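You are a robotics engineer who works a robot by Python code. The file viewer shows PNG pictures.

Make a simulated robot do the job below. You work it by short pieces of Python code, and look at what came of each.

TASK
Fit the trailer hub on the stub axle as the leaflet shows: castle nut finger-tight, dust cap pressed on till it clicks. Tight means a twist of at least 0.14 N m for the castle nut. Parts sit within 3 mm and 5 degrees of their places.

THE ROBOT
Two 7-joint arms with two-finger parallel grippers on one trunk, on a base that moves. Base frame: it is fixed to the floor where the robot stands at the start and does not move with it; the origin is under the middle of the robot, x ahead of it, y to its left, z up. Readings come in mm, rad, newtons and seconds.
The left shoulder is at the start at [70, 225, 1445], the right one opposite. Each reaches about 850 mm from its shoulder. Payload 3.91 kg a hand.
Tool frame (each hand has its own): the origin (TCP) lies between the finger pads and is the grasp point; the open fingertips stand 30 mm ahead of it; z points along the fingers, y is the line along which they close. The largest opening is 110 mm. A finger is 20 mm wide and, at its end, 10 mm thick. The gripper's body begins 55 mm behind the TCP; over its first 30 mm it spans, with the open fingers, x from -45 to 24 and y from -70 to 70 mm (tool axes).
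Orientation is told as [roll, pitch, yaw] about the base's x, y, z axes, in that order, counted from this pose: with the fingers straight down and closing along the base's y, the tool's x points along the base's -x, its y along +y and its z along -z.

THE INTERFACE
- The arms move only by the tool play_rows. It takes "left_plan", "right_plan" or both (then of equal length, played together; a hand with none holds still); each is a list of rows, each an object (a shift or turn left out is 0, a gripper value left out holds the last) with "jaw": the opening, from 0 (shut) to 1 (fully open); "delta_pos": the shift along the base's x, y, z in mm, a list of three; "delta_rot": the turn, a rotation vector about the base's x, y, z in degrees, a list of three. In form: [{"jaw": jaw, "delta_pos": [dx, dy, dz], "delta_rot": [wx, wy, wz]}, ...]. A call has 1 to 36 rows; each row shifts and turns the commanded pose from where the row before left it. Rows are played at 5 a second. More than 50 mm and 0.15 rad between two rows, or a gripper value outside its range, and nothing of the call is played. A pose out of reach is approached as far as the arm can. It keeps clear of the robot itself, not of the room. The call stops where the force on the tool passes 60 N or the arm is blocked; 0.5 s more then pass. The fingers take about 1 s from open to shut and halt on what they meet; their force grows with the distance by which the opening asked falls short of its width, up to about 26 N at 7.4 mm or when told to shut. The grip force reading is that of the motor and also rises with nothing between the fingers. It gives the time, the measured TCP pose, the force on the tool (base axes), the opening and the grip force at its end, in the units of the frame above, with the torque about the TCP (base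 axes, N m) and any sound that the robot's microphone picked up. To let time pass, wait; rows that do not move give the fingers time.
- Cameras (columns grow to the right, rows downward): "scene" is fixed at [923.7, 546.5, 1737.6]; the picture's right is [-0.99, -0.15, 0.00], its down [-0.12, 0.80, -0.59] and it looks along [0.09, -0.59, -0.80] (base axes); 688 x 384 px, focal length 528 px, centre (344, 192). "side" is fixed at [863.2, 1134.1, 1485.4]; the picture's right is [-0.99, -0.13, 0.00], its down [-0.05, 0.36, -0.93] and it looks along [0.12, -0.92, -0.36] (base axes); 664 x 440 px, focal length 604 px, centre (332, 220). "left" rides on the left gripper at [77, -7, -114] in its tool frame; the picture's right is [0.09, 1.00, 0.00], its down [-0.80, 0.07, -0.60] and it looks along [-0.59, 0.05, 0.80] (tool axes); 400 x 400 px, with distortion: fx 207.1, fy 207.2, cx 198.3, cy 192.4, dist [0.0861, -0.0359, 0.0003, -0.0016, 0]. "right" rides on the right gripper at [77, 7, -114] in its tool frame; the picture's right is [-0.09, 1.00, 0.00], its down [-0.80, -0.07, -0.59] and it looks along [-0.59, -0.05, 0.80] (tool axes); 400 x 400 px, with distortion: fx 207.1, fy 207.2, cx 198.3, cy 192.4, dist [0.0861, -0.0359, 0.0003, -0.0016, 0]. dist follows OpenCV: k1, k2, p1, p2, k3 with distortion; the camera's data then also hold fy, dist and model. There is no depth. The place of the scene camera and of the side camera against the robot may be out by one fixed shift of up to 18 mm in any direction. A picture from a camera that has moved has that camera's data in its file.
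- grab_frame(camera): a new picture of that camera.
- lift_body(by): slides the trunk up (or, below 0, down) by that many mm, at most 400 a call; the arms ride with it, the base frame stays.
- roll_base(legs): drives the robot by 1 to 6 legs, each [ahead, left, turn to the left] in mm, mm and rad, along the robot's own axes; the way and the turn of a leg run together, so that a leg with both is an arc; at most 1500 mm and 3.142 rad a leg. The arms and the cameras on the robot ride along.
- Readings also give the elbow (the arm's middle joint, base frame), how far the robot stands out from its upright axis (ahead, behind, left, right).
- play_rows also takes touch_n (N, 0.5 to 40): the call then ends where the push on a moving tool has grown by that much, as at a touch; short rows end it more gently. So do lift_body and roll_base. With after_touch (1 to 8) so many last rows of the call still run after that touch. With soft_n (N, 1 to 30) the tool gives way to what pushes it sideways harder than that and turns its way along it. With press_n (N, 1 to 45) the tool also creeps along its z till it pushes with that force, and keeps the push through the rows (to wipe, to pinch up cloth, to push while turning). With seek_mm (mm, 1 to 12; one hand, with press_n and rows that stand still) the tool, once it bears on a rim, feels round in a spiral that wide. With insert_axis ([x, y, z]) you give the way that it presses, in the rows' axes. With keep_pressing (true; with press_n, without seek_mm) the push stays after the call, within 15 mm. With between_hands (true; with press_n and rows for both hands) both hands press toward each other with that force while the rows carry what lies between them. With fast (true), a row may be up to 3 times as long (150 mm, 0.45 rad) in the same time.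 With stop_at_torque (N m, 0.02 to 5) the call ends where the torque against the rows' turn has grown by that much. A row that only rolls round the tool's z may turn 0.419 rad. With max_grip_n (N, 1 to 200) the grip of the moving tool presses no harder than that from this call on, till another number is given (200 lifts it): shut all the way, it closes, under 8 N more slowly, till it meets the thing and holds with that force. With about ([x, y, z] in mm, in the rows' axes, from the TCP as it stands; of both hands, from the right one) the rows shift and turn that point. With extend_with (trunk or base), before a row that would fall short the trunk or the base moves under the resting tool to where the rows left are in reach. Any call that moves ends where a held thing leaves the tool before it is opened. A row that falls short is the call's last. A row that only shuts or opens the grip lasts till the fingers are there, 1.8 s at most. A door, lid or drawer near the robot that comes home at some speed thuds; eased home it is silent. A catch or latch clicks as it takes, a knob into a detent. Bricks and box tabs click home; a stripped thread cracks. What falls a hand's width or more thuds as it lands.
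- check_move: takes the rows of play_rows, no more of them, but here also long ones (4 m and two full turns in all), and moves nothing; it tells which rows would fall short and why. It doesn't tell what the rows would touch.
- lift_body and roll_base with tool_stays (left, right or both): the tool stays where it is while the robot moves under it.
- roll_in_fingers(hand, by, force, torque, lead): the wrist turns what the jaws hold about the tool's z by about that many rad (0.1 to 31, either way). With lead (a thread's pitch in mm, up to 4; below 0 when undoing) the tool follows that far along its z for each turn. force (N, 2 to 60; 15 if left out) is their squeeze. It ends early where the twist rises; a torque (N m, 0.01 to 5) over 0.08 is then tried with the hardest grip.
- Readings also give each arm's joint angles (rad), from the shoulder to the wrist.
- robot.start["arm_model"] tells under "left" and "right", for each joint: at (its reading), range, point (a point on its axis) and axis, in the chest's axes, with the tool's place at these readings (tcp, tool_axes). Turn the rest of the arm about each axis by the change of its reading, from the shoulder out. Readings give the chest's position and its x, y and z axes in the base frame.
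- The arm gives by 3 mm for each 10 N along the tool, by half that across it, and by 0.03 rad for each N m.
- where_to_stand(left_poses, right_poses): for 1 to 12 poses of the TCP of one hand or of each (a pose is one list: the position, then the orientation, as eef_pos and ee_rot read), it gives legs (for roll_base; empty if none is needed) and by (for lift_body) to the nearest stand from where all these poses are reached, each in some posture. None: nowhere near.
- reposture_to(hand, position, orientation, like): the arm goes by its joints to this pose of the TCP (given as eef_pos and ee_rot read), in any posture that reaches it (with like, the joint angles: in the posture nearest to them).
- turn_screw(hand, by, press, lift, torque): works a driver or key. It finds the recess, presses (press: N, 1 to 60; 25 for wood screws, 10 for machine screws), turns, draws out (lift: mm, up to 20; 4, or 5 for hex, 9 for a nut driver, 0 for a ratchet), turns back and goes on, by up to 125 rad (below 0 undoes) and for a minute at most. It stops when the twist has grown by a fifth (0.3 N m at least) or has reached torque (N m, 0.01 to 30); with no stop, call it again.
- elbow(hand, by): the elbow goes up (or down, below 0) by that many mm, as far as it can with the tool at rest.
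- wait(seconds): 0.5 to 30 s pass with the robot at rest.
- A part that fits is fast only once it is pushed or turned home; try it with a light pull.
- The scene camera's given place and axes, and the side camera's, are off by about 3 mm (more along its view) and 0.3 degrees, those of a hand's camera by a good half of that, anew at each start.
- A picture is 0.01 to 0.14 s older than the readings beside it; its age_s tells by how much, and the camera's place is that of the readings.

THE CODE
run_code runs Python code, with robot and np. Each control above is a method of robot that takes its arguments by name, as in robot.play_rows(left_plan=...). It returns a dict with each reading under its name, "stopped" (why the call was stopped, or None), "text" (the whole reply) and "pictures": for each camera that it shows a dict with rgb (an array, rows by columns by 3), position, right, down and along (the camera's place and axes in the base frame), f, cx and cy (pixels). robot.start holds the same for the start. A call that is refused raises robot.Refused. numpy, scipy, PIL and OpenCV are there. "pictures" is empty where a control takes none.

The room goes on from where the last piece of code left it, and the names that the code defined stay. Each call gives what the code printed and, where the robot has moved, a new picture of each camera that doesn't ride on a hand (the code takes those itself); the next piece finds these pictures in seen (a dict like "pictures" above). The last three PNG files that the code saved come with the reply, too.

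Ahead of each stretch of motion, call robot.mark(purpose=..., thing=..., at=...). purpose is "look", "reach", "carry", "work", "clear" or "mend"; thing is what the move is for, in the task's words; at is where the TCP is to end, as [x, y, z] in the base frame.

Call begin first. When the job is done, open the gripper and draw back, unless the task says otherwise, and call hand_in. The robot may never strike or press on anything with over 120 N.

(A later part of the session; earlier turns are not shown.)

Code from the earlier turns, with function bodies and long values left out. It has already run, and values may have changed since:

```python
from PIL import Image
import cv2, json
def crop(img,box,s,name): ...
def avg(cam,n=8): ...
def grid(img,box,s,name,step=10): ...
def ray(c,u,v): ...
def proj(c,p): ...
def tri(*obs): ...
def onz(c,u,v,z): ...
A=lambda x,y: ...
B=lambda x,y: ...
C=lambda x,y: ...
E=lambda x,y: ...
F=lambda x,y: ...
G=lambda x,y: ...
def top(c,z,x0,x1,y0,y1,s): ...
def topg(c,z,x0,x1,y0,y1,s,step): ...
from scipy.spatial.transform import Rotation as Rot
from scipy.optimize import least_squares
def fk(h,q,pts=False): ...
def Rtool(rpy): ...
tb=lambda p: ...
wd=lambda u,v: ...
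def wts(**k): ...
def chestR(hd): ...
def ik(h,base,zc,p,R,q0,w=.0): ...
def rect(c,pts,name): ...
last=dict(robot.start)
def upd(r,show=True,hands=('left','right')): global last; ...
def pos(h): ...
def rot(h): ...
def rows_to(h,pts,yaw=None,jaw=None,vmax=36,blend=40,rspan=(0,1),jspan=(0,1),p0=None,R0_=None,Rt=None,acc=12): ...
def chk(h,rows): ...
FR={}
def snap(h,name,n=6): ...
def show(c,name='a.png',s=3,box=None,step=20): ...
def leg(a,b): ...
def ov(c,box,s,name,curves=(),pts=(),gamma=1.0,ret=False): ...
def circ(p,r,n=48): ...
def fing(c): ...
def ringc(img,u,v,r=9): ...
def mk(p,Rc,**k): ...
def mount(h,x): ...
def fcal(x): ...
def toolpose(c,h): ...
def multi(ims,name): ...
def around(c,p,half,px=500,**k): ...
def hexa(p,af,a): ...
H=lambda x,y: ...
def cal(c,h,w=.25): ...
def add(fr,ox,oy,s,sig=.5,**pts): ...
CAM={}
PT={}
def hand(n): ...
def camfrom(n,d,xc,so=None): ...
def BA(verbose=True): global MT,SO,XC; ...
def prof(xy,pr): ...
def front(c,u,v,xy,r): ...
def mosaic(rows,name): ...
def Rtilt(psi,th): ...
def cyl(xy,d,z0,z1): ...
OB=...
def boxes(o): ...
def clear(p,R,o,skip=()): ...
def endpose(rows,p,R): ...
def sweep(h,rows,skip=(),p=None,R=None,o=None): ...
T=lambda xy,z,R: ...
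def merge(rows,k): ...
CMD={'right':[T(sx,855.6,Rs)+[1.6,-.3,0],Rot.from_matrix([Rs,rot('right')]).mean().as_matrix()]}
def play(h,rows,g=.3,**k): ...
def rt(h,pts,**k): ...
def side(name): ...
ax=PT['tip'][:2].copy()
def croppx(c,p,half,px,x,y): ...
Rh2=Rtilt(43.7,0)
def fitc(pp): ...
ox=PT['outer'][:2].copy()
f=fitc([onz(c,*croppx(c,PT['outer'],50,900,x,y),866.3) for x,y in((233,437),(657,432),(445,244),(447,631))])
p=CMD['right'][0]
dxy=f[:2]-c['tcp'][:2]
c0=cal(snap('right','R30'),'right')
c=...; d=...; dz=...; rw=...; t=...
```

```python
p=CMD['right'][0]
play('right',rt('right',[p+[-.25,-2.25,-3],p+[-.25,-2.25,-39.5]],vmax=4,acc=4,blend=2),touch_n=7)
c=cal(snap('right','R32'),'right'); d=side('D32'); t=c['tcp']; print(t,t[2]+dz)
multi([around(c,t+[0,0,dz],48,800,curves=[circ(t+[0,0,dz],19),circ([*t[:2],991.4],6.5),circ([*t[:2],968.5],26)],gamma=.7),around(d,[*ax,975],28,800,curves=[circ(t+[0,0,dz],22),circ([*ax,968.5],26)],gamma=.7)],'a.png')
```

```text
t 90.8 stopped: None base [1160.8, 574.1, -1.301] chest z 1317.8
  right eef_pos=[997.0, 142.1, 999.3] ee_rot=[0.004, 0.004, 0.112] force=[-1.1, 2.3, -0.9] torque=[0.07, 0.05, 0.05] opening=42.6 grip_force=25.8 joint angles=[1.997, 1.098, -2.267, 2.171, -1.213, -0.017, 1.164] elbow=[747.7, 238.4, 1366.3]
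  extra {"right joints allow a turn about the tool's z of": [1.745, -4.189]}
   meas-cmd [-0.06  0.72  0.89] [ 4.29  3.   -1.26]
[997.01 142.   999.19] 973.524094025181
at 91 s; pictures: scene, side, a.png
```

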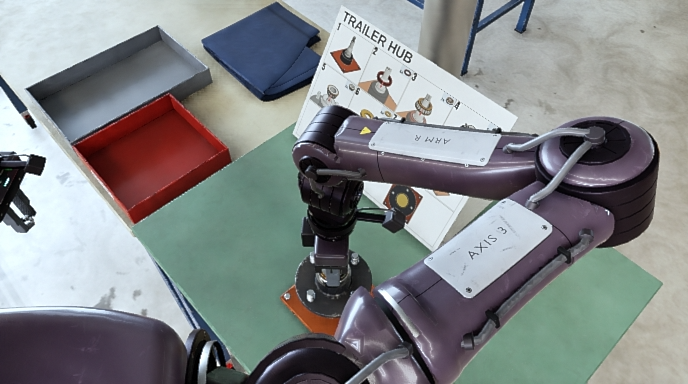

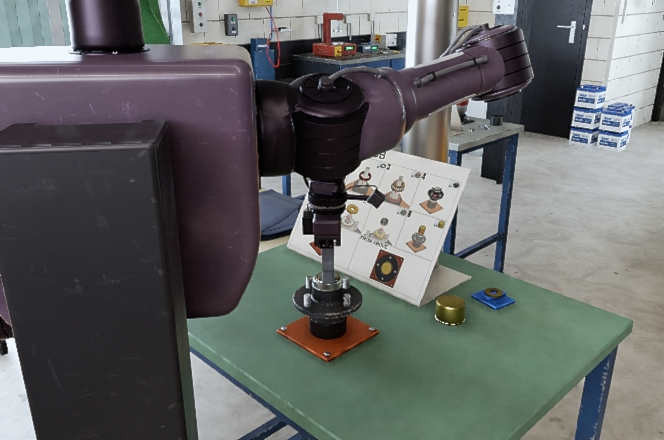

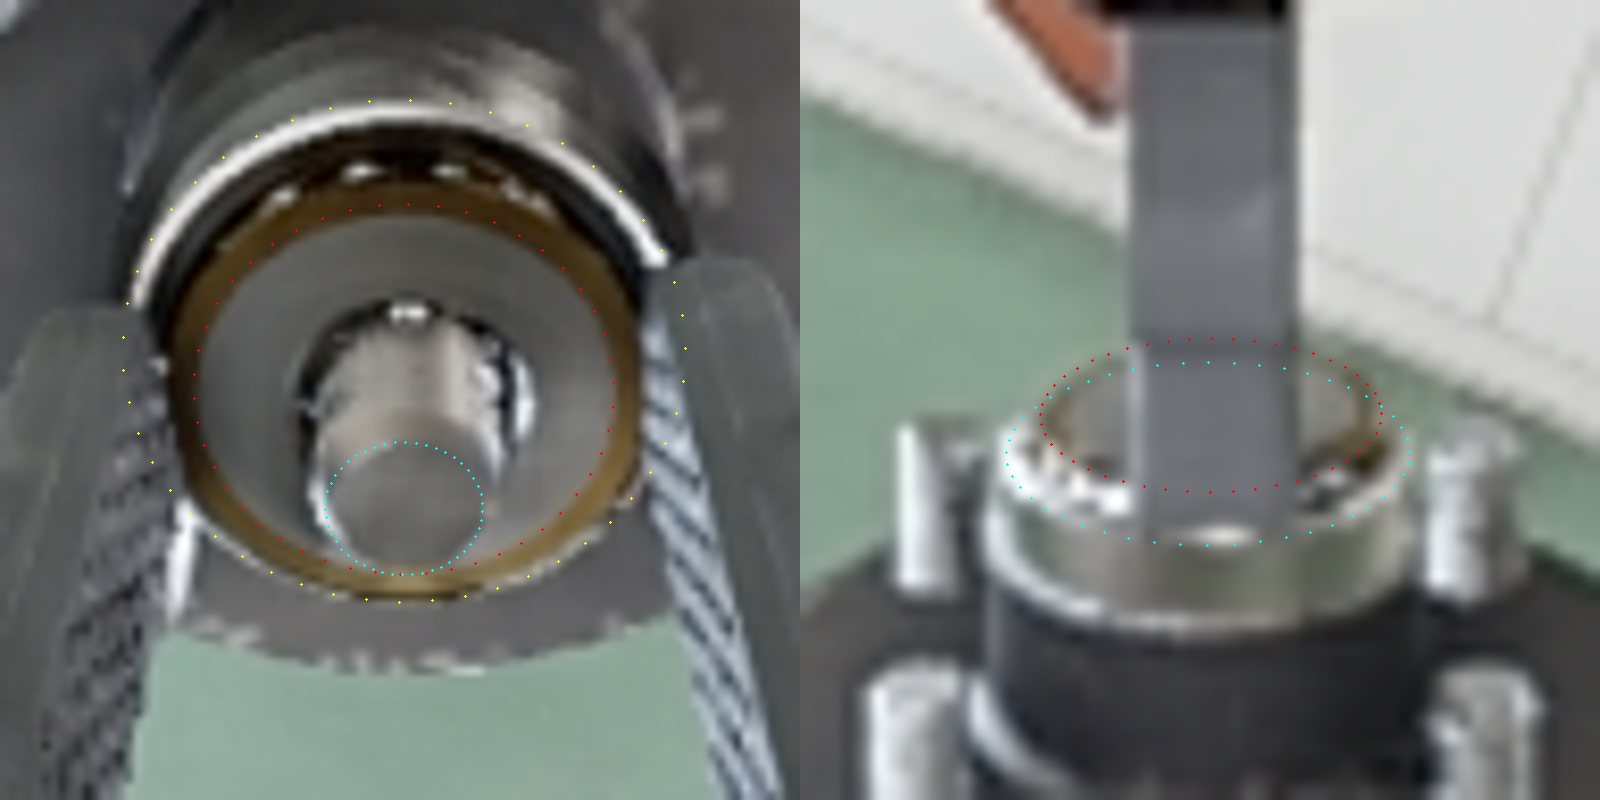

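```python
robot.mark(purpose='clear',thing='outer bearing',at=[*ax,1040])
play('right',[dict(jaw=56/110)])
c=cal(snap('right','R33'),'right'); d=side('D33'); t=c['tcp']
multi([around(c,t+[0,0,dz],48,800,curves=[circ([*t[:2],969.5],19),circ([*t[:2],991.4],6.5),circ([*t[:2],968.5],26)],gamma=.7),around(d,[*ax,975],28,800,curves=[circ([*ax,969.5],22),circ([*ax,968.5],26)],gamma=.7)],'a.png')
OB.pop('outer'); wx=PT['washer'][:2].copy(); print(PT['washer'],PT['bl1'],PT['bl2'],PT['bl3'],PT['bl4'],tb(wx))
print('leaflet corners',[ (lambda p:(tb(p).round(),p[2].round()))(tri((CAM['S0'],*a),(CAM['D0'],*b))[0]) for a,b in(((518,117),(471,169)),((434.5,253),(420,306.5)))])
Rw=Rtilt(78,0)
rw=rt('right',[[*ax,1045],[*wd(215,330),1030],[*wd(228,140),985],[*wx,918]],Rt=Rw,blend=[25,90,40],rspan=(.1,.7),vmax=36,acc=12)
sweep('right',rw+[dict(delta_pos=[0,0,-22])]); chk('right',rw+[dict(delta_pos=[0,0,-22])])
mosaic([[around(CAM[n],PT['washer'],hf,600,curves=prof(wx,[(PT['washer'][2],40),(PT['washer'][2],17),(PT['washer'][2]-3,40)])) for n,hf in(('D0',16),('S0',16),('L3',30))]],'b.png')
```

```text
t 92.4 stopped: None base [1160.9, 574.1, -1.301] chest z 1316.6
  right eef_pos=[996.7, 141.0, 999.3] ee_rot=[0.001, 0.004, 0.111] force=[0.4, 0.3, 0.0] torque=[0.0, 0.01, -0.01] opening=55.4 grip_force=0.0 joint angles=[1.995, 1.101, -2.265, 2.173, -1.21, -0.021, 1.161] elbow=[748.3, 240.3, 1368.7]
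  extra {'left_mean force': [0.09, 0.25, -0.23], 'right_mean force': [-0.31, 0.67, -0.04], "right joints allow a turn about the tool's z of": [1.745, -4.189]}
   meas-cmd [-0.34 -0.6   0.62] [ 0.02  1.76 -1.87]
[668.2  -29.58 870.27] [669.43 -74.43 857.74] [713.19 -36.72 857.8 ] [669.27  15.84 857.75] [625.13 -22.13 857.8 ] [237.08 126.25]
leaflet corners [(array([327., 109.]), np.float64(1117.0)), (array([331., 257.]), np.float64(852.0))]
{'axle': (15, 'fing+', 0), 'hub': (4, 'fing+', 0), 'leaflet': (9, 'body', 15)}
18 rows: right hand would fall short: row 6, 7, 8, 9 (row 6: joint 3, 5 at its end (1 is at the shoulder); short by 19.0 mm and 0.035 rad; another posture of the arm reaches the last pose; with extend_with the robot looks for a place from which the rows are in reach)
at 92 s; pictures: scene, side, a.png, b.png
```

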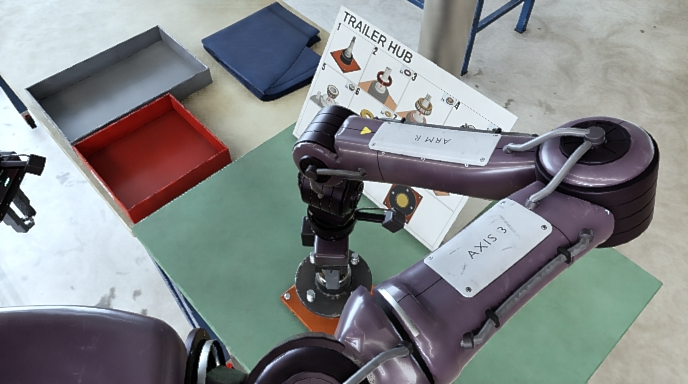

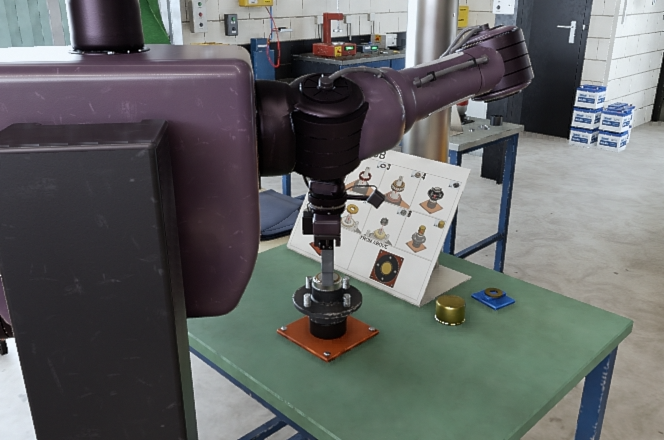

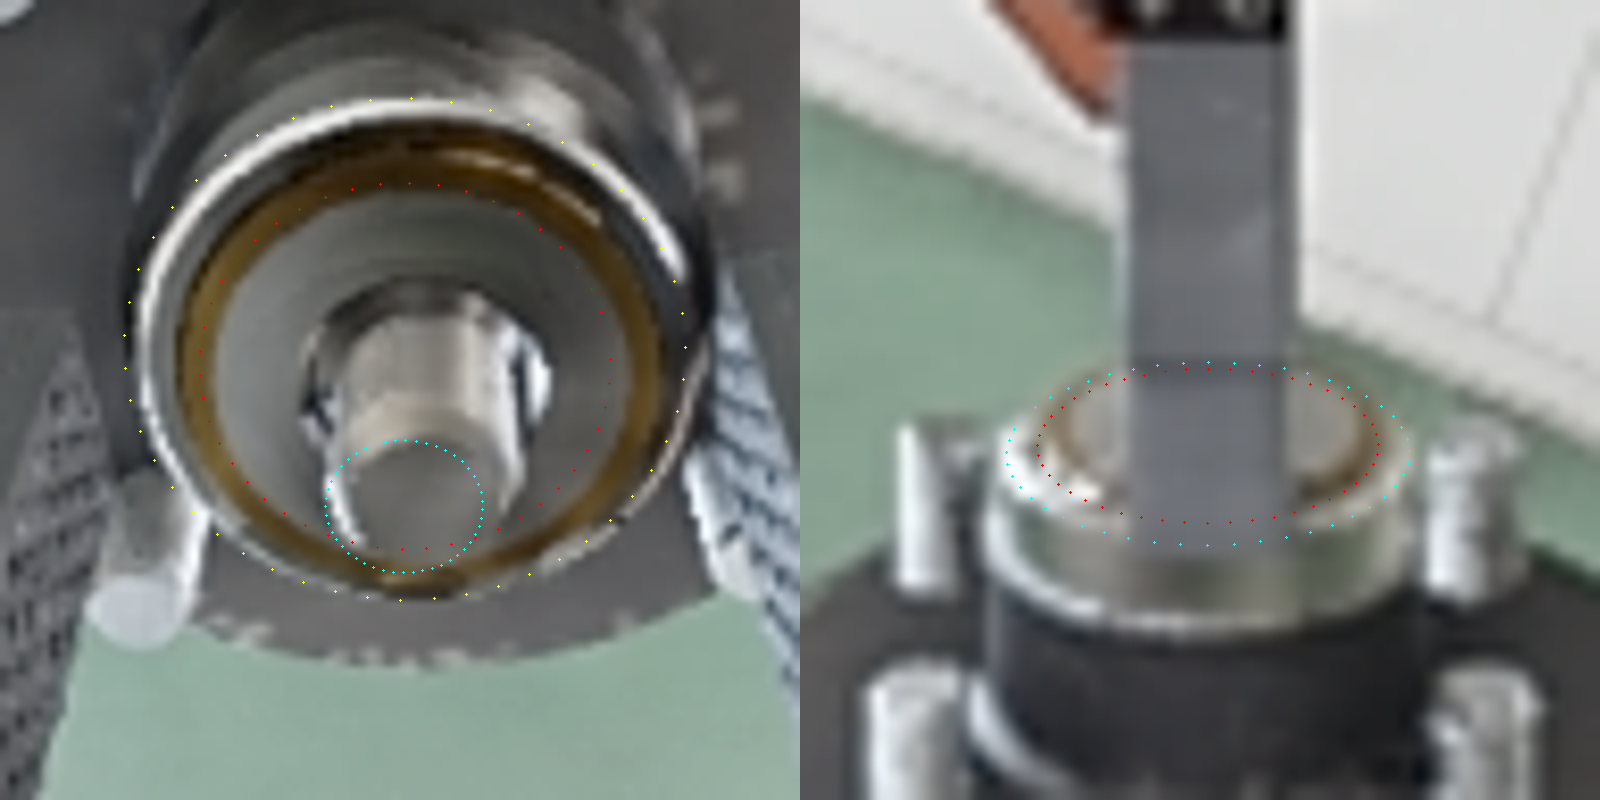

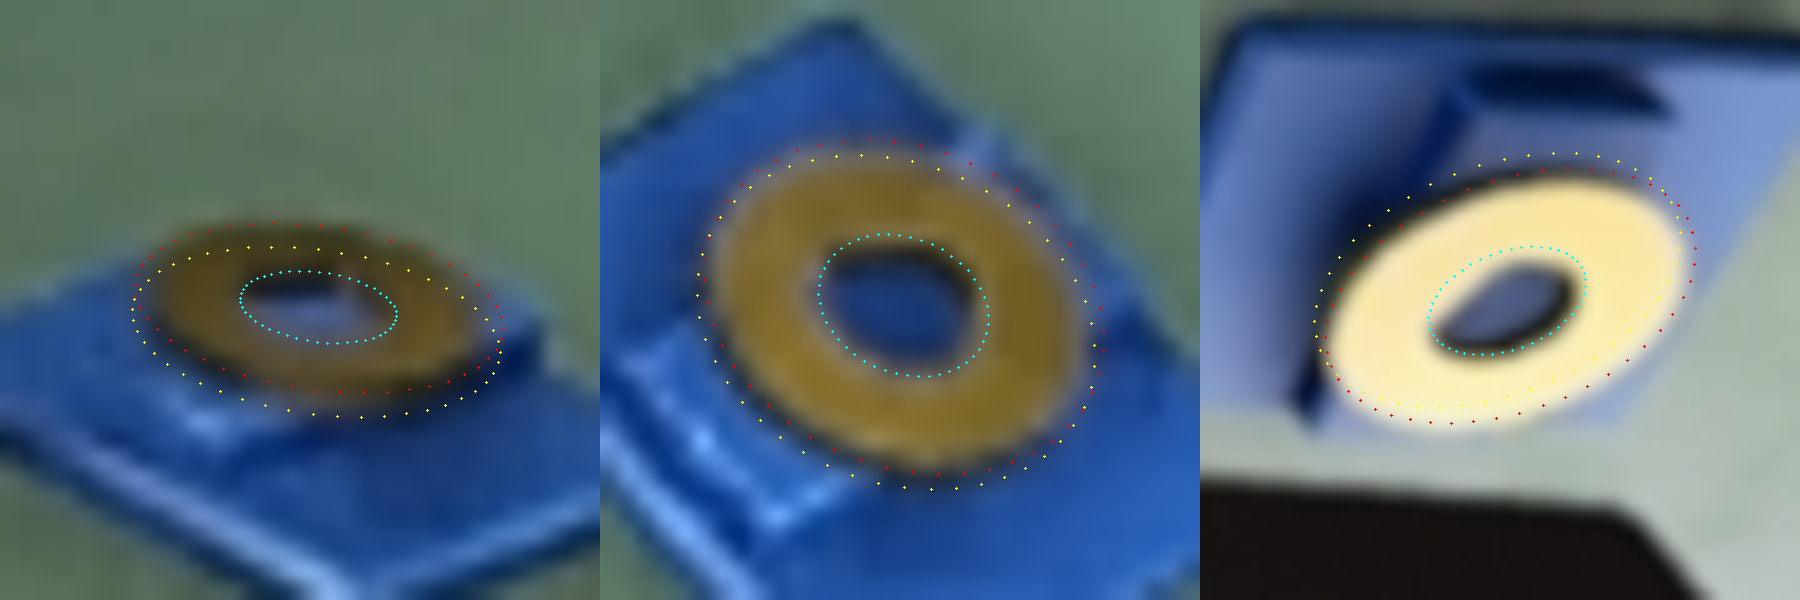

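```python
def plan(c,p,half,px=450,rings=(),gamma=1.):
    s=2*half/px; im=top(c,p[2],p[0]-half,p[0]+half,p[1]-half,p[1]+half,s)[:px,:px]
    im=np.ascontiguousarray((255*(im/255.)**gamma).astype(np.uint8))
    for r in rings:
        for a in np.arange(0,360,15): cv2.circle(im,(int(px/2-r/s*np.sin(np.radians(a))),int(px/2-r/s*np.cos(np.radians(a)))),1,(255,0,0),-1)
    return Image.fromarray(im)
tp=[*ax,991.4]
mosaic([[plan(cal(FR[n],'right'),tp,13,550) for n in ns] for ns in(('R13','R14','R15'),('R16','R21','R26'),('R28','R32','R33'))],'a.png')
mosaic([[plan(CAM[n],PT['washer'],24,450) for n in ('S0','D0','L3','L1')]],'b.png')
```

```text
at 92 s; pictures: a.png, b.png
```

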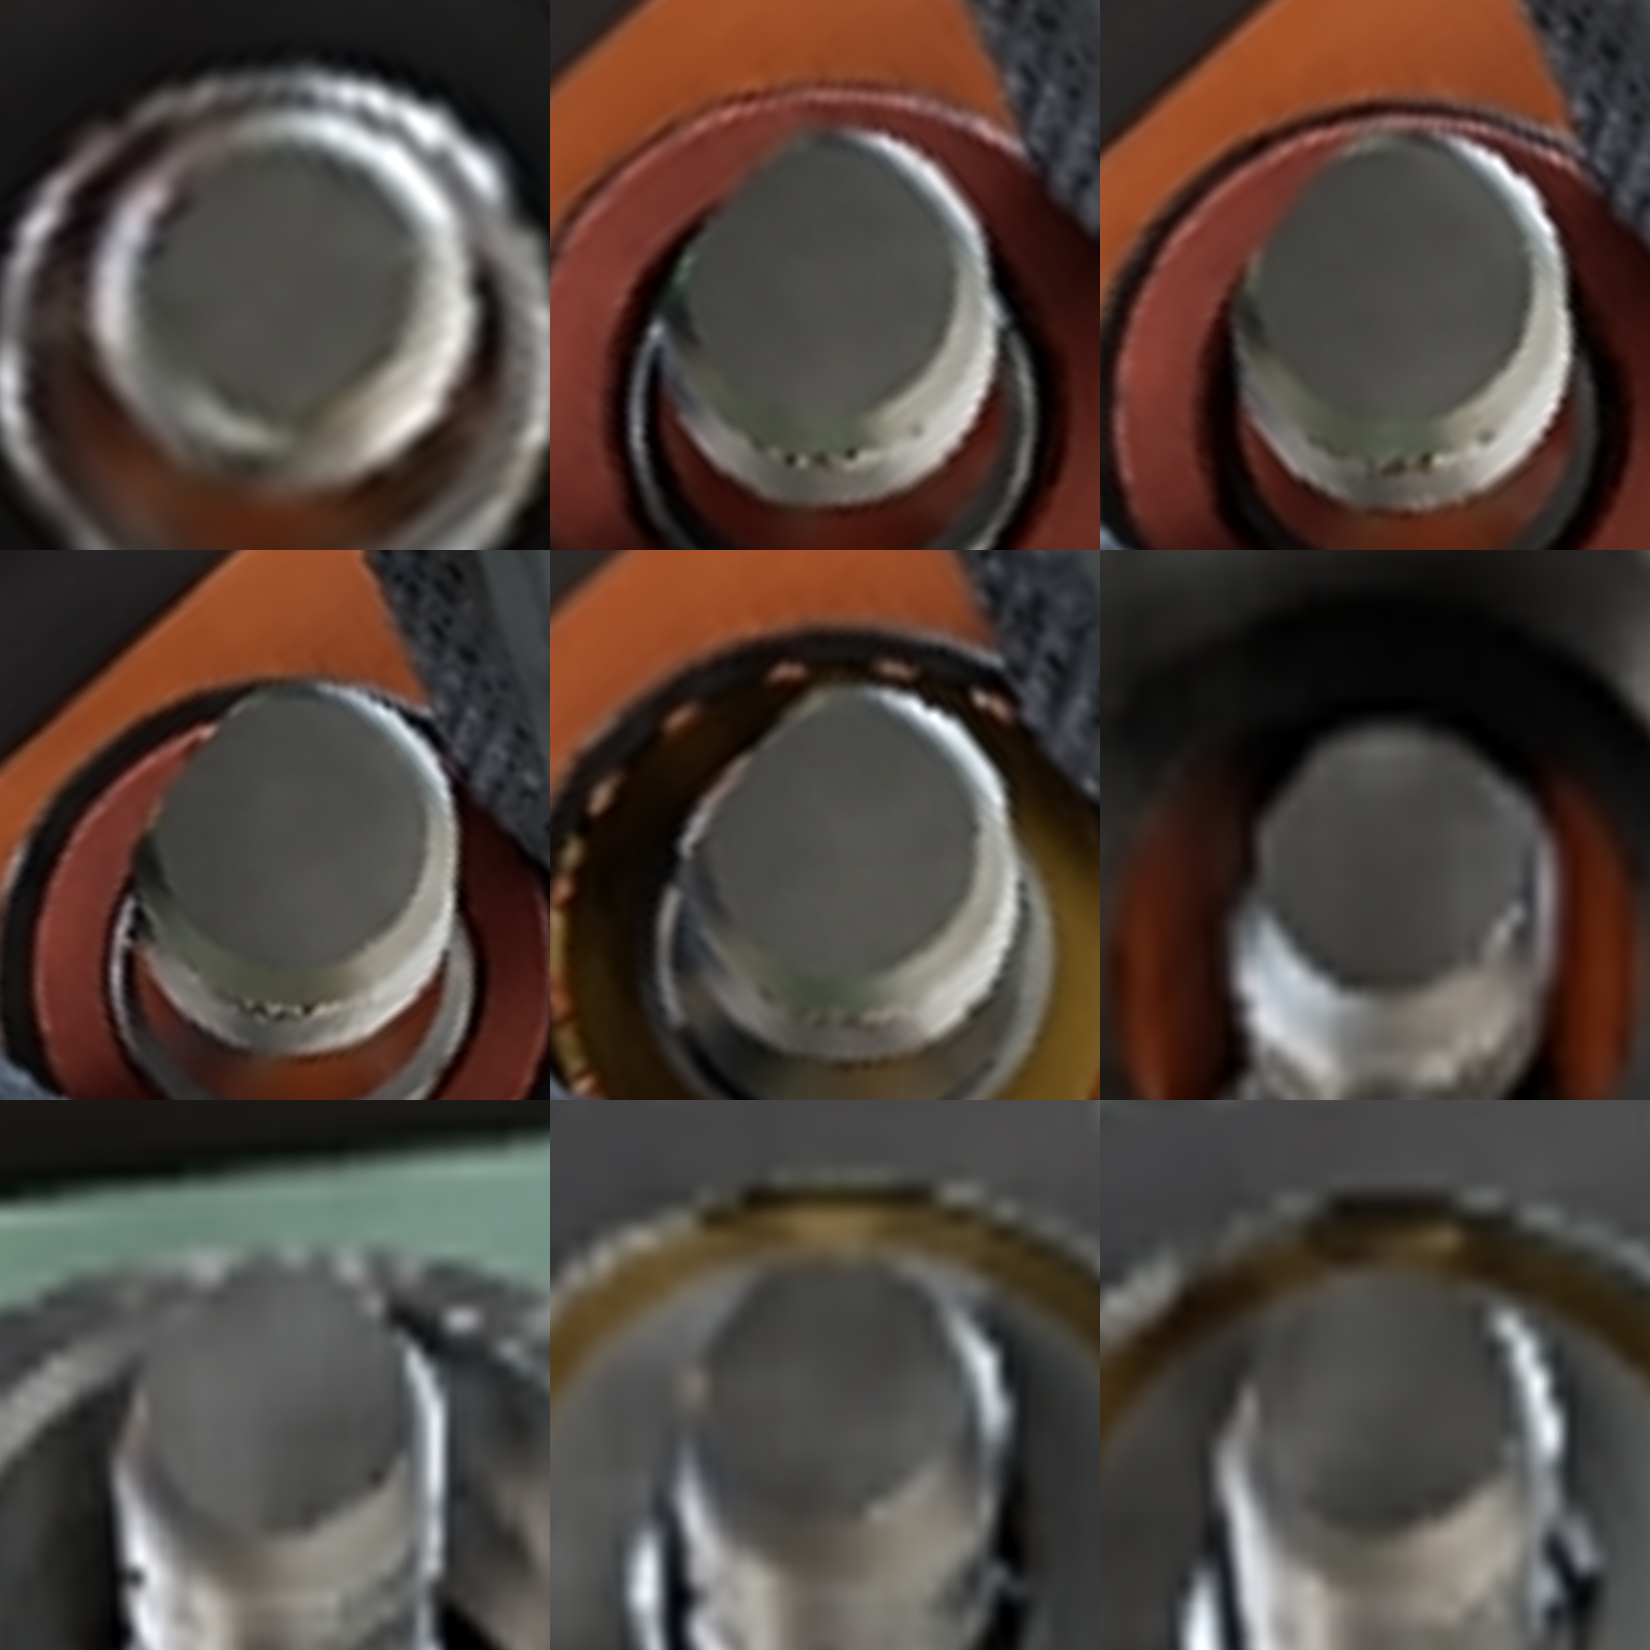

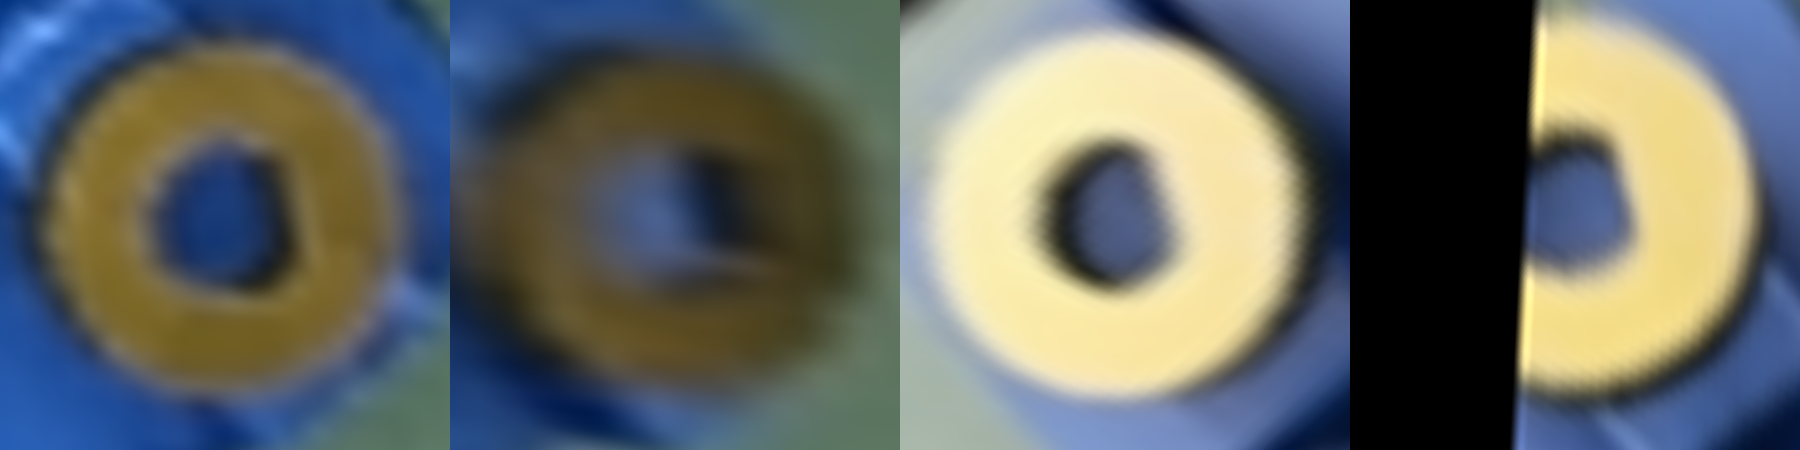

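```python
Rw=Rtilt(88,0); Rw2=Rtilt(88+127.6,0)
for via in ([[*wd(240,270),1000],[*wd(230,140),965]],[[*wd(255,300),990],[*wd(230,160),960]],[[*wd(235,250),985]]):
    rw=rt('right',[[*ax,1045]]+via+[[*wx,918]],Rt=Rw,blend=[25,80,40][:len(via)+1],rspan=(.1,.7),vmax=32,acc=11)
    sweep('right',rw+[dict(delta_pos=[0,0,-22])]); chk('right',rw+[dict(delta_pos=[0,0,-22])])
```

```text
{'axle': (15, 'fing+', 0), 'hub': (3, 'fing+', 0), 'leaflet': (12, 'body', 17)}
19 rows: every row is in reach
{'axle': (15, 'fing+', 0), 'hub': (4, 'fing+', 0), 'cap': (51, 'fing-', 12), 'leaflet': (12, 'body', 16)}
18 rows: every row is in reach
{'axle': (15, 'fing+', 0), 'hub': (3, 'fing+', 0), 'cap': (41, 'fing-', 12), 'leaflet': (11, 'body', 15)}
18 rows: every row is in reach
at 92 s; pictures: scene, side
```

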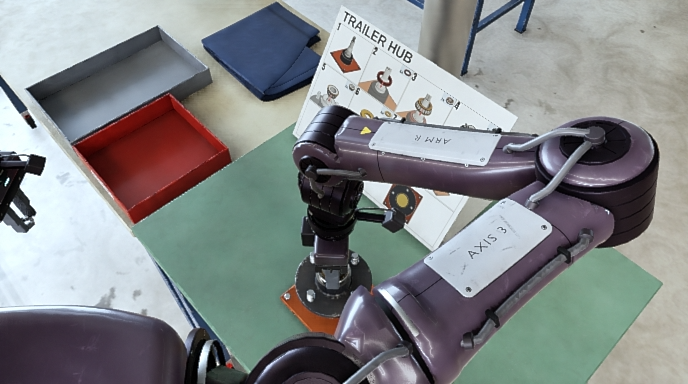

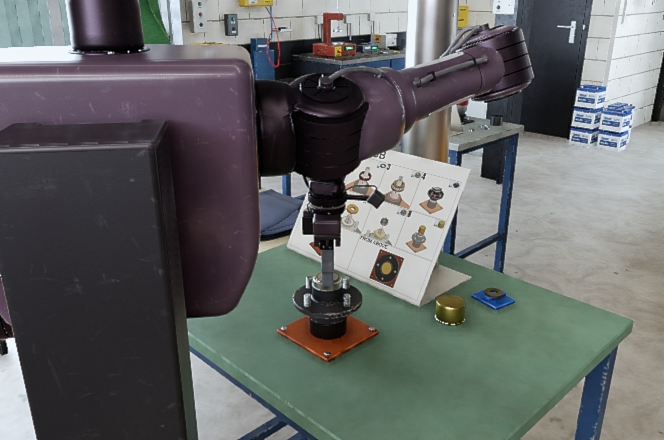

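```python
robot.mark(purpose='reach',thing='washer',at=[*wx,896])
rw=rt('right',[[*ax,1045],[*wd(240,290),995],[*wd(222,150),958],[*wx,914]],Rt=Rw,blend=[25,80,40],rspan=(.1,.7),vmax=32,acc=10)
sweep('right',rw); r=chk('right',rw)
if 'every row is in reach' in r['text']:
    play('right',rw)
    c=cal(snap('right','R34',10),'right'); show(c,'a.png',3,(0,0,400,260))
    multi([plan(c,PT['washer'],24,900,rings=(19,8.5)),around(c,PT['washer'],45,900,curves=prof(wx,[(870.3,38)]),pts=[PT['bl%d'%i] for i in(1,2,3,4)])],'b.png')
```

```text
{'axle': (15, 'fing+', 0), 'hub': (3, 'fing+', 0), 'cap': (54, 'fing-', 12), 'leaflet': (12, 'body', 17)}
18 rows: every row is in reach
t 96.8 stopped: None base [1160.9, 574.1, -1.301] chest z 1316.1
  right eef_pos=[667.7, -31.2, 913.7] ee_rot=[0.0, 0.0, 0.887] force=[0.1, 0.2, 0.1] torque=[0.0, 0.03, -0.01] opening=55.4 grip_force=0.2 joint angles=[1.529, 1.093, -2.203, 0.801, -1.035, 0.431, -0.778] elbow=[750.6, 230.8, 1297.7]
  extra {"right joints allow a turn about the tool's z of": [4.189, -2.269]}
   meas-cmd [-0.5  -1.62 -0.3 ] [-0.    0.   -0.39]
at 97 s; pictures: scene, side, a.png, b.png
```

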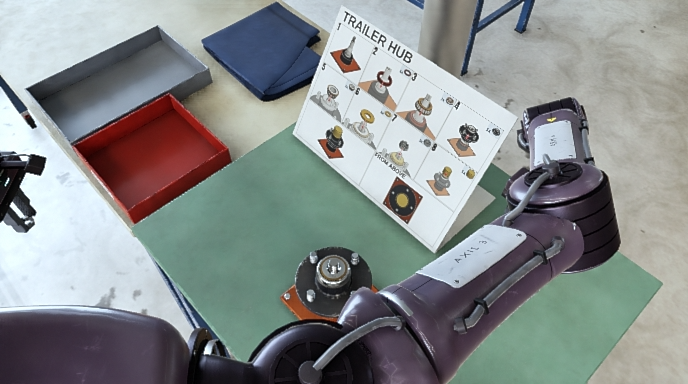

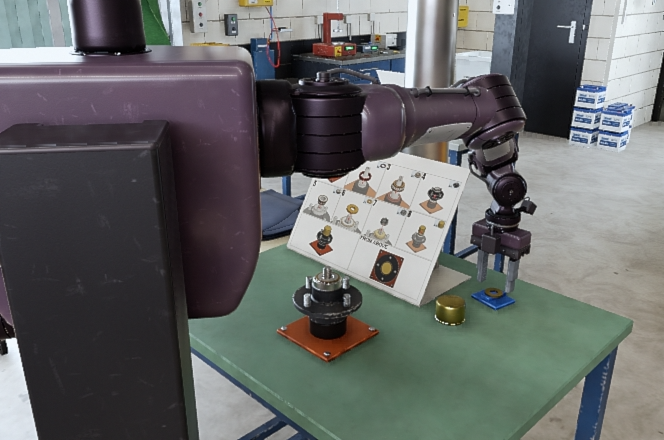

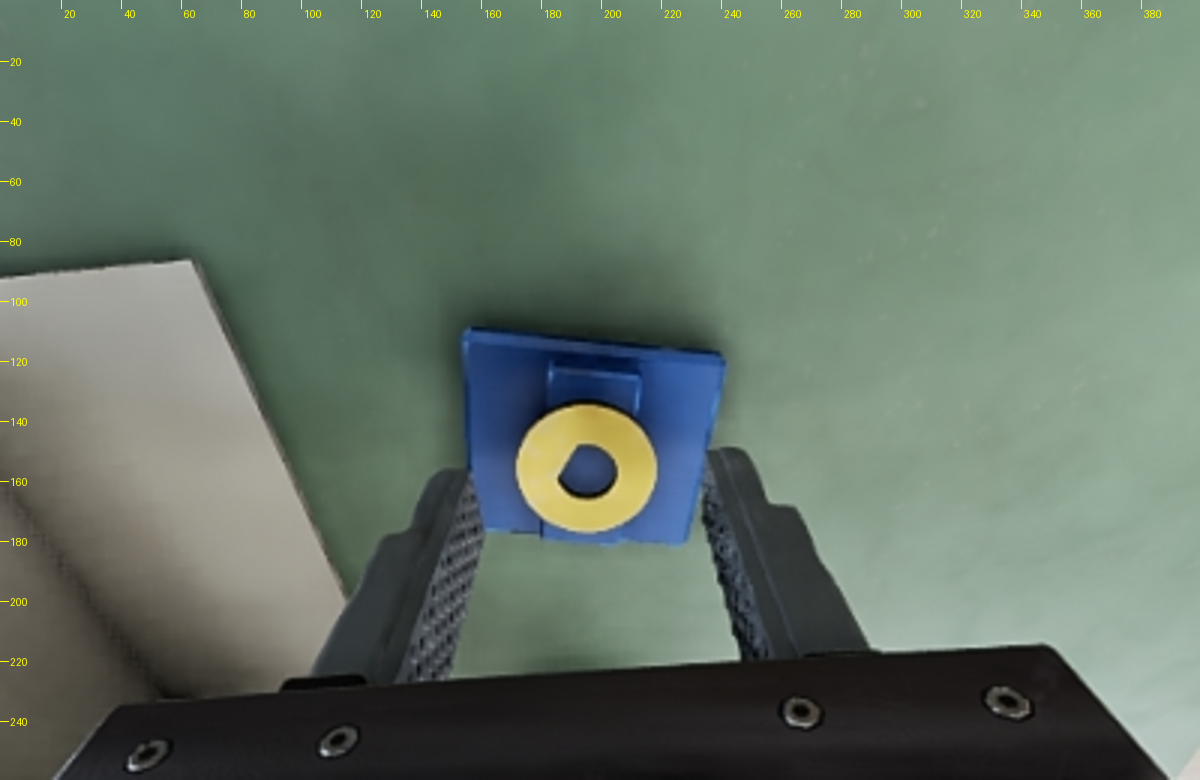

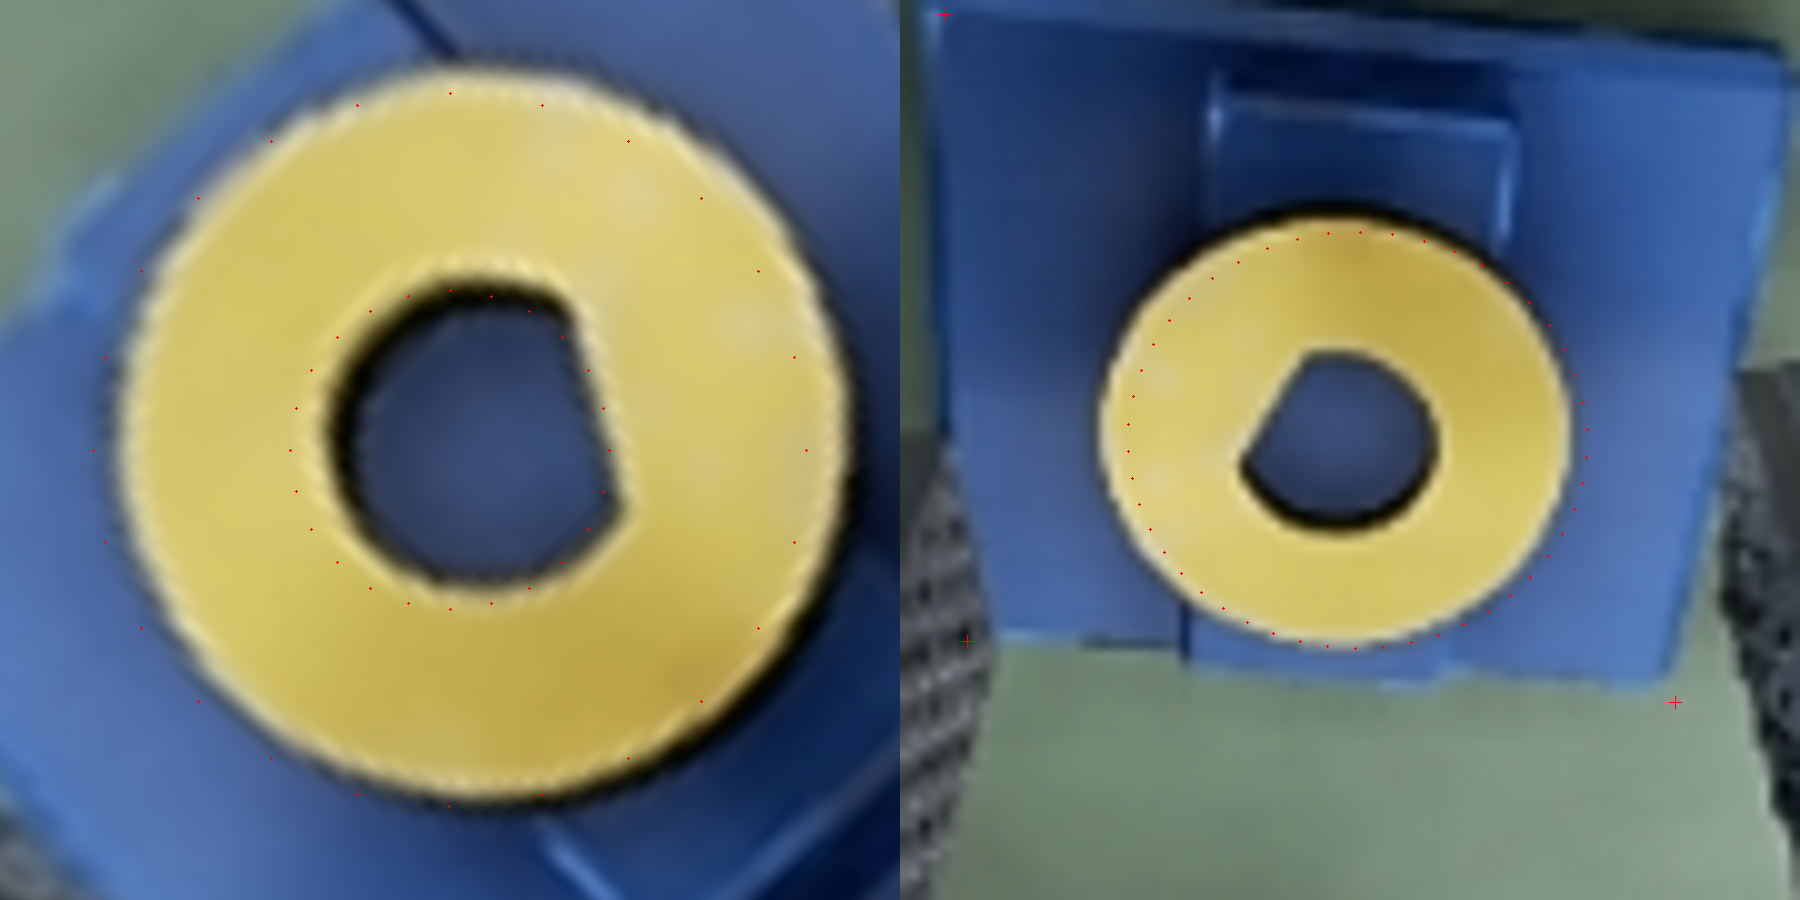

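```python
from scipy.ndimage import map_coordinates
def washer_fit(c,p,z):
    sc=(c['rgb'][...,0].astype(float)+c['rgb'][...,1])/2
    ctr=np.array(p[:2],float)
    def edge(a,r0,r1,sgn):
        r=np.arange(r0,r1,.05); uv=proj(c,np.c_[ctr[0]+r*np.cos(a),ctr[1]+r*np.sin(a),0*r+z])-.5
        v=map_coordinates(sc,[uv[:,1],uv[:,0]],order=3); return r[np.argmax(sgn*np.gradient(v))]
    an=np.radians(np.arange(0,360,6))
    for it in range(2):
        ro=np.array([edge(a,15,23,-1) for a in an]); pp=ctr+np.c_[ro*np.cos(an),ro*np.sin(an)]
        f=least_squares(lambda x:np.linalg.norm(pp-x[:2],axis=1)-x[2],[*ctr,19.5],loss='cauchy',f_scale=.2).x; ctr=f[:2]
    ri=np.array([edge(a,4.5,11,1) for a in an])
    m=lambda x:np.minimum(x[0],x[1]/np.maximum(np.cos(an-x[2]),1e-3))-ri
    g=least_squares(m,[8.5,6.7,an[ri.argmin()]],loss='cauchy',f_scale=.2).x
    return f,g[0],g[1],np.degrees(g[2])
f,ri,fl,ang=washer_fit(c,wx+[.7,-2],870.3); print(f,ri,fl,ang)
u,v=proj(c,[*f[:2],870.3])[0]; add('R34',0,0,1,.3,washer=(u,v)); add('R34',0,0,3,lf=(191,262))
BA(('R34','D0','L3')); print(PT['washer'],CAM['R34']['tcp'],PT['tip'],PT['cap'])
d=side('D34'); around(d,PT['washer']+[0,0,10],25,900,curves=[fing(cal(FR['R34'],'right')),circ(PT['washer'],19.5)],gamma=.7).save('a.png')
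```

```text
[669.05 -31.33  19.3 ] 8.35260375580581 6.317771455860152 285.44363113852023
mount [ 1.59 -0.93 -2.94] [-0.89 -0.41  1.12] [1.11 1.08 2.17] [-1.26 -1.51 -1.63] stands [[-0.5, 1.3, 1.4], [0.4, -1.2, -2.7], [-0.3, -0.1, -2.8], [-0.0, -0.0, 0.0]]
D0 [ -2.55  -3.08 -12.65] [ 0.07 -2.26  1.47] rms 0.18 max 0.61 bl4
L3 [0.38 0.06 0.63] [ 0.47  0.27 -0.66] rms 0.43 max 0.94 bl2
R34 [-0.24  0.44 -0.14] [0.1  0.04 0.07] rms 0.03 max 0.06 lf
[668.81 -30.84 870.07] [667.24 -31.06 913.67] [997.32 142.63 991.64] [764.2   56.7  891.09]
at 97 s; pictures: a.png
```

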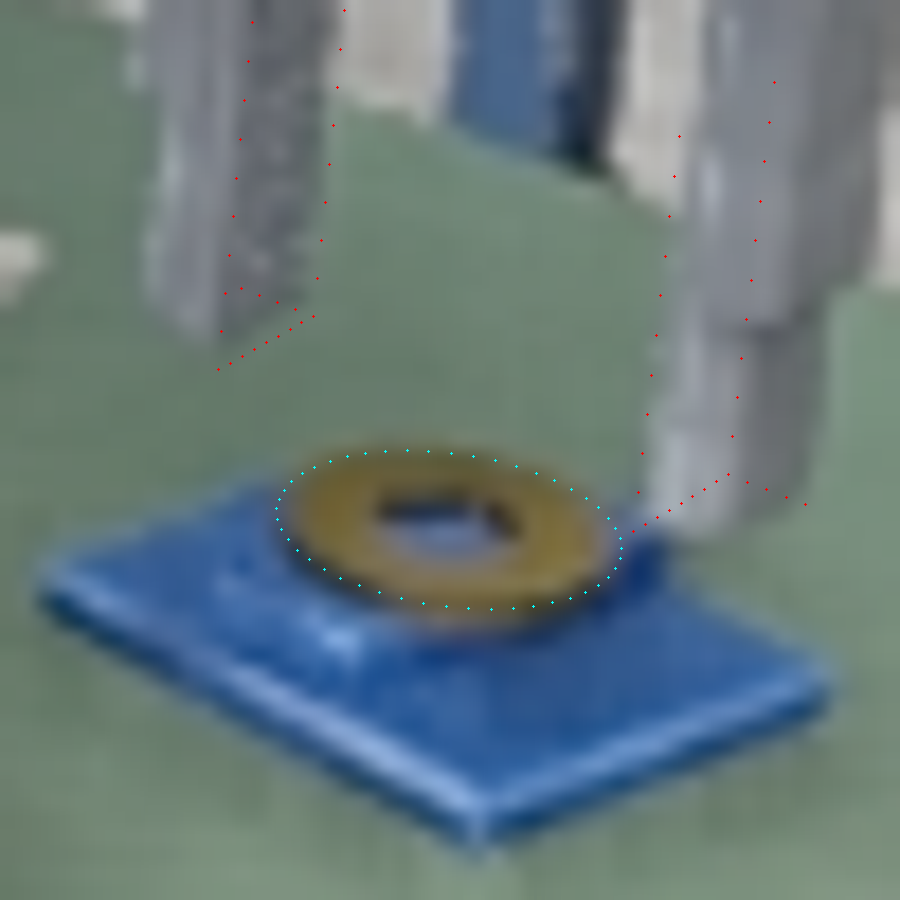

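```python
p=CMD['right'][0]; dxy=f[:2]-c['tcp'][:2]
play('right',rt('right',[p+[*dxy,894-c['tcp'][2]]],vmax=8,acc=5))
play('right',[dict(jaw=0)])
c0=cal(snap('right','R35',10),'right'); print(c0['tcp'])
f0,ri,fl,ang0=washer_fit(c0,c0['tcp'],870.1); print(f0,ri,fl,ang0)
wT=c0['R'].T@(np.array([*f0[:2],870.1])-c0['tcp']); print('washer in tool',wT)
turn=(51.6-ang0)%360; Rw2=Rot.from_euler('z',turn,degrees=True).as_matrix()@Rw
rw=rt('right',[[*wd(225,140),955],[*wd(240,290),1010],[*wd(350,410),1050],[*ax,1046],[*ax,1027]],Rt=Rw2,blend=[40,60,30,14],rspan=(.25,.92),vmax=32,acc=10)
print(turn); sweep('right',rw); r=chk('right',rw)
plan(c0,[*c0['tcp'][:2],870.1],26,800,rings=(19.3,8.4)).save('a.png')
```

```text
t 98.1 stopped: None base [1160.9, 574.1, -1.301] chest z 1316.1
  right eef_pos=[667.7, -30.7, 895.0] ee_rot=[0.0, 0.0, 0.887] force=[0.2, 0.1, -0.3] torque=[-0.02, 0.01, 0.01] opening=55.4 grip_force=0.1 joint angles=[1.457, 1.063, -2.192, 0.759, -0.983, 0.456, -0.757] elbow=[755.9, 227.5, 1286.1]
  extra {"right joints allow a turn about the tool's z of": [4.363, -2.443]}
   meas-cmd [-1.91 -0.81  0.9 ] [-0.    0.   -0.27]
t 99.0 stopped: None base [1160.9, 574.1, -1.301] chest z 1316.1
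  right eef_pos=[668.0, -31.2, 895.2] ee_rot=[0.001, -0.004, 0.889] force=[-0.5, -0.9, 0.5] torque=[-0.03, 0.04, -0.04] opening=36.6 grip_force=26.4 joint angles=[1.456, 1.056, -2.194, 0.75, -0.986, 0.463, -0.763] elbow=[760.4, 225.4, 1287.3]
  extra {'left_mean force': [0.07, 0.15, -0.47], 'right_mean force': [0.01, -0.18, 0.11], "right joints allow a turn about the tool's z of": [4.363, -2.443]}
   meas-cmd [-1.04 -1.07  0.83] [ 3.73 -1.75  1.81]
[668.11 -31.31 894.99]
[669.15 -30.07  19.5 ] 8.488827118564506 6.427669690296436 285.5641710400543
washer in tool [-1.52 -0.05 24.89]
126.03582895994569
{'axle': (10, 'fing-', 26), 'hub': (29, 'fing-', 26), 'cap': (59, 'fing-', 7), 'leaflet': (15, 'body', 1)}
27 rows: every row is in reach
at 99 s; pictures: scene, side, a.png
```

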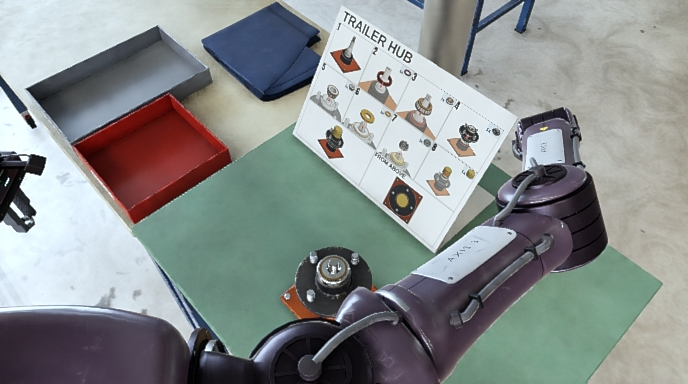

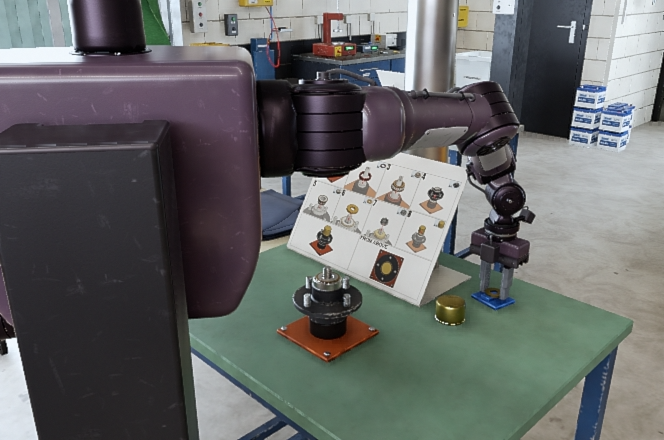

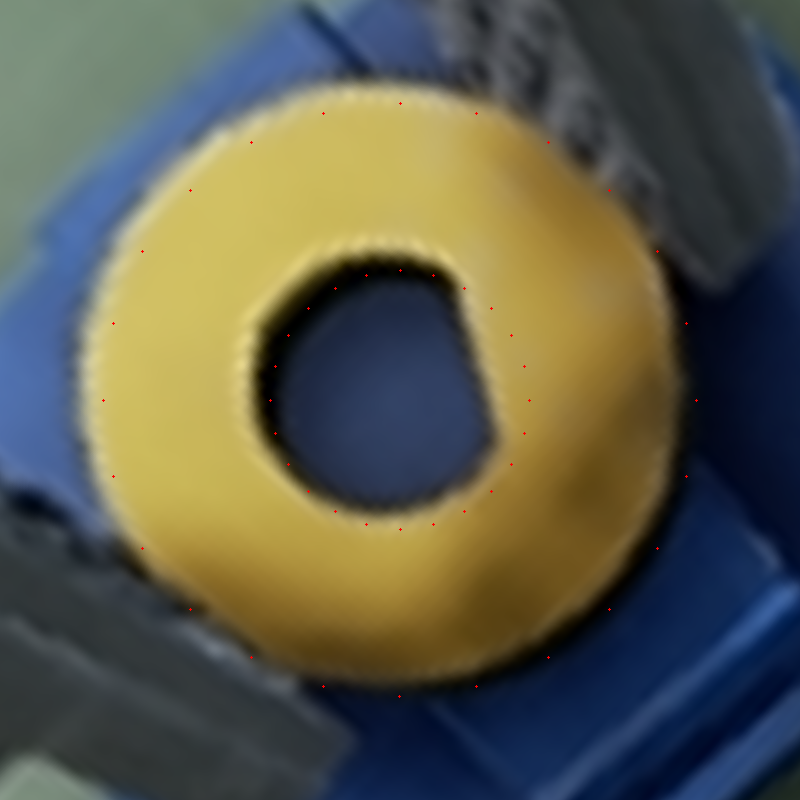

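```python
ax=PT['tip'][:2].copy(); tx=ax-(Rw2@wT)[:2]
robot.mark(purpose='carry',thing='washer',at=[*tx,1001])
rw=rt('right',[CMD['right'][0]+[-3,2,35],[*wd(222,170),965],[*wd(240,290),1010],[*wd(350,410),1048],[*tx,1044],[*tx,1025]],Rt=Rw2,blend=[22,30,60,30,14],rspan=(.2,.94),vmax=32,acc=10)
sweep('right',rw); r=chk('right',rw)
if 'every row is in reach' in r['text']:
    play('right',rw)
    c=cal(snap('right','R36',10),'right'); d=side('D36'); pw=c['tcp']+c['R']@wT; print(pw,washer_fit(c,pw,pw[2]))
    multi([around(c,pw-[0,0,10],60,1000,curves=[circ(pw,19.5),circ([*pw[:2],991.5],6.5),circ([*pw[:2],968.5],26),circ([*pw[:2],970.5],19)],gamma=.7),around(d,[*ax,985],24,800,curves=[circ(pw,19.5),circ([*ax,968.5],26)],gamma=.7)],'a.png')
    show(c,'b.png',4,(60,0,340,240))
```

```text
{'axle': (8, 'fing-', 24), 'hub': (27, 'fing-', 24), 'cap': (57, 'fing-', 6), 'leaflet': (14, 'body', 2)}
25 rows: every row is in reach
t 103.3 stopped: None base [1160.9, 574.1, -1.301] chest z 1319.1
  right eef_pos=[832.8, 109.9, 1023.7] ee_rot=[-0.005, -0.001, 2.066] force=[0.1, 0.5, 0.0] torque=[-0.01, 0.0, -0.02] opening=36.6 grip_force=26.0 joint angles=[1.826, 1.592, -1.92, 1.962, -1.482, -0.038, -1.428] elbow=[677.1, 352.7, 1313.6]
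  extra {'right hand out of reach, approached as far as the arm can': 'row 15 (row 15: joint 5 at its end (1 is at the shoulder); short by 7.0 mm and 0.035 rad)', "right joints allow a turn about the tool's z of": [0.0, 0.0]}
   meas-cmd [-166.04  -32.59   -1.3 ] [    4.97    -1.91 -1021.13]
[832.18 111.31 998.58] (array([832.24, 111.36,  19.41]), np.float64(8.531992174695079), np.float64(6.3395489887402805), np.float64(352.0476400807518))
at 103 s; pictures: scene, side, a.png, b.png
```

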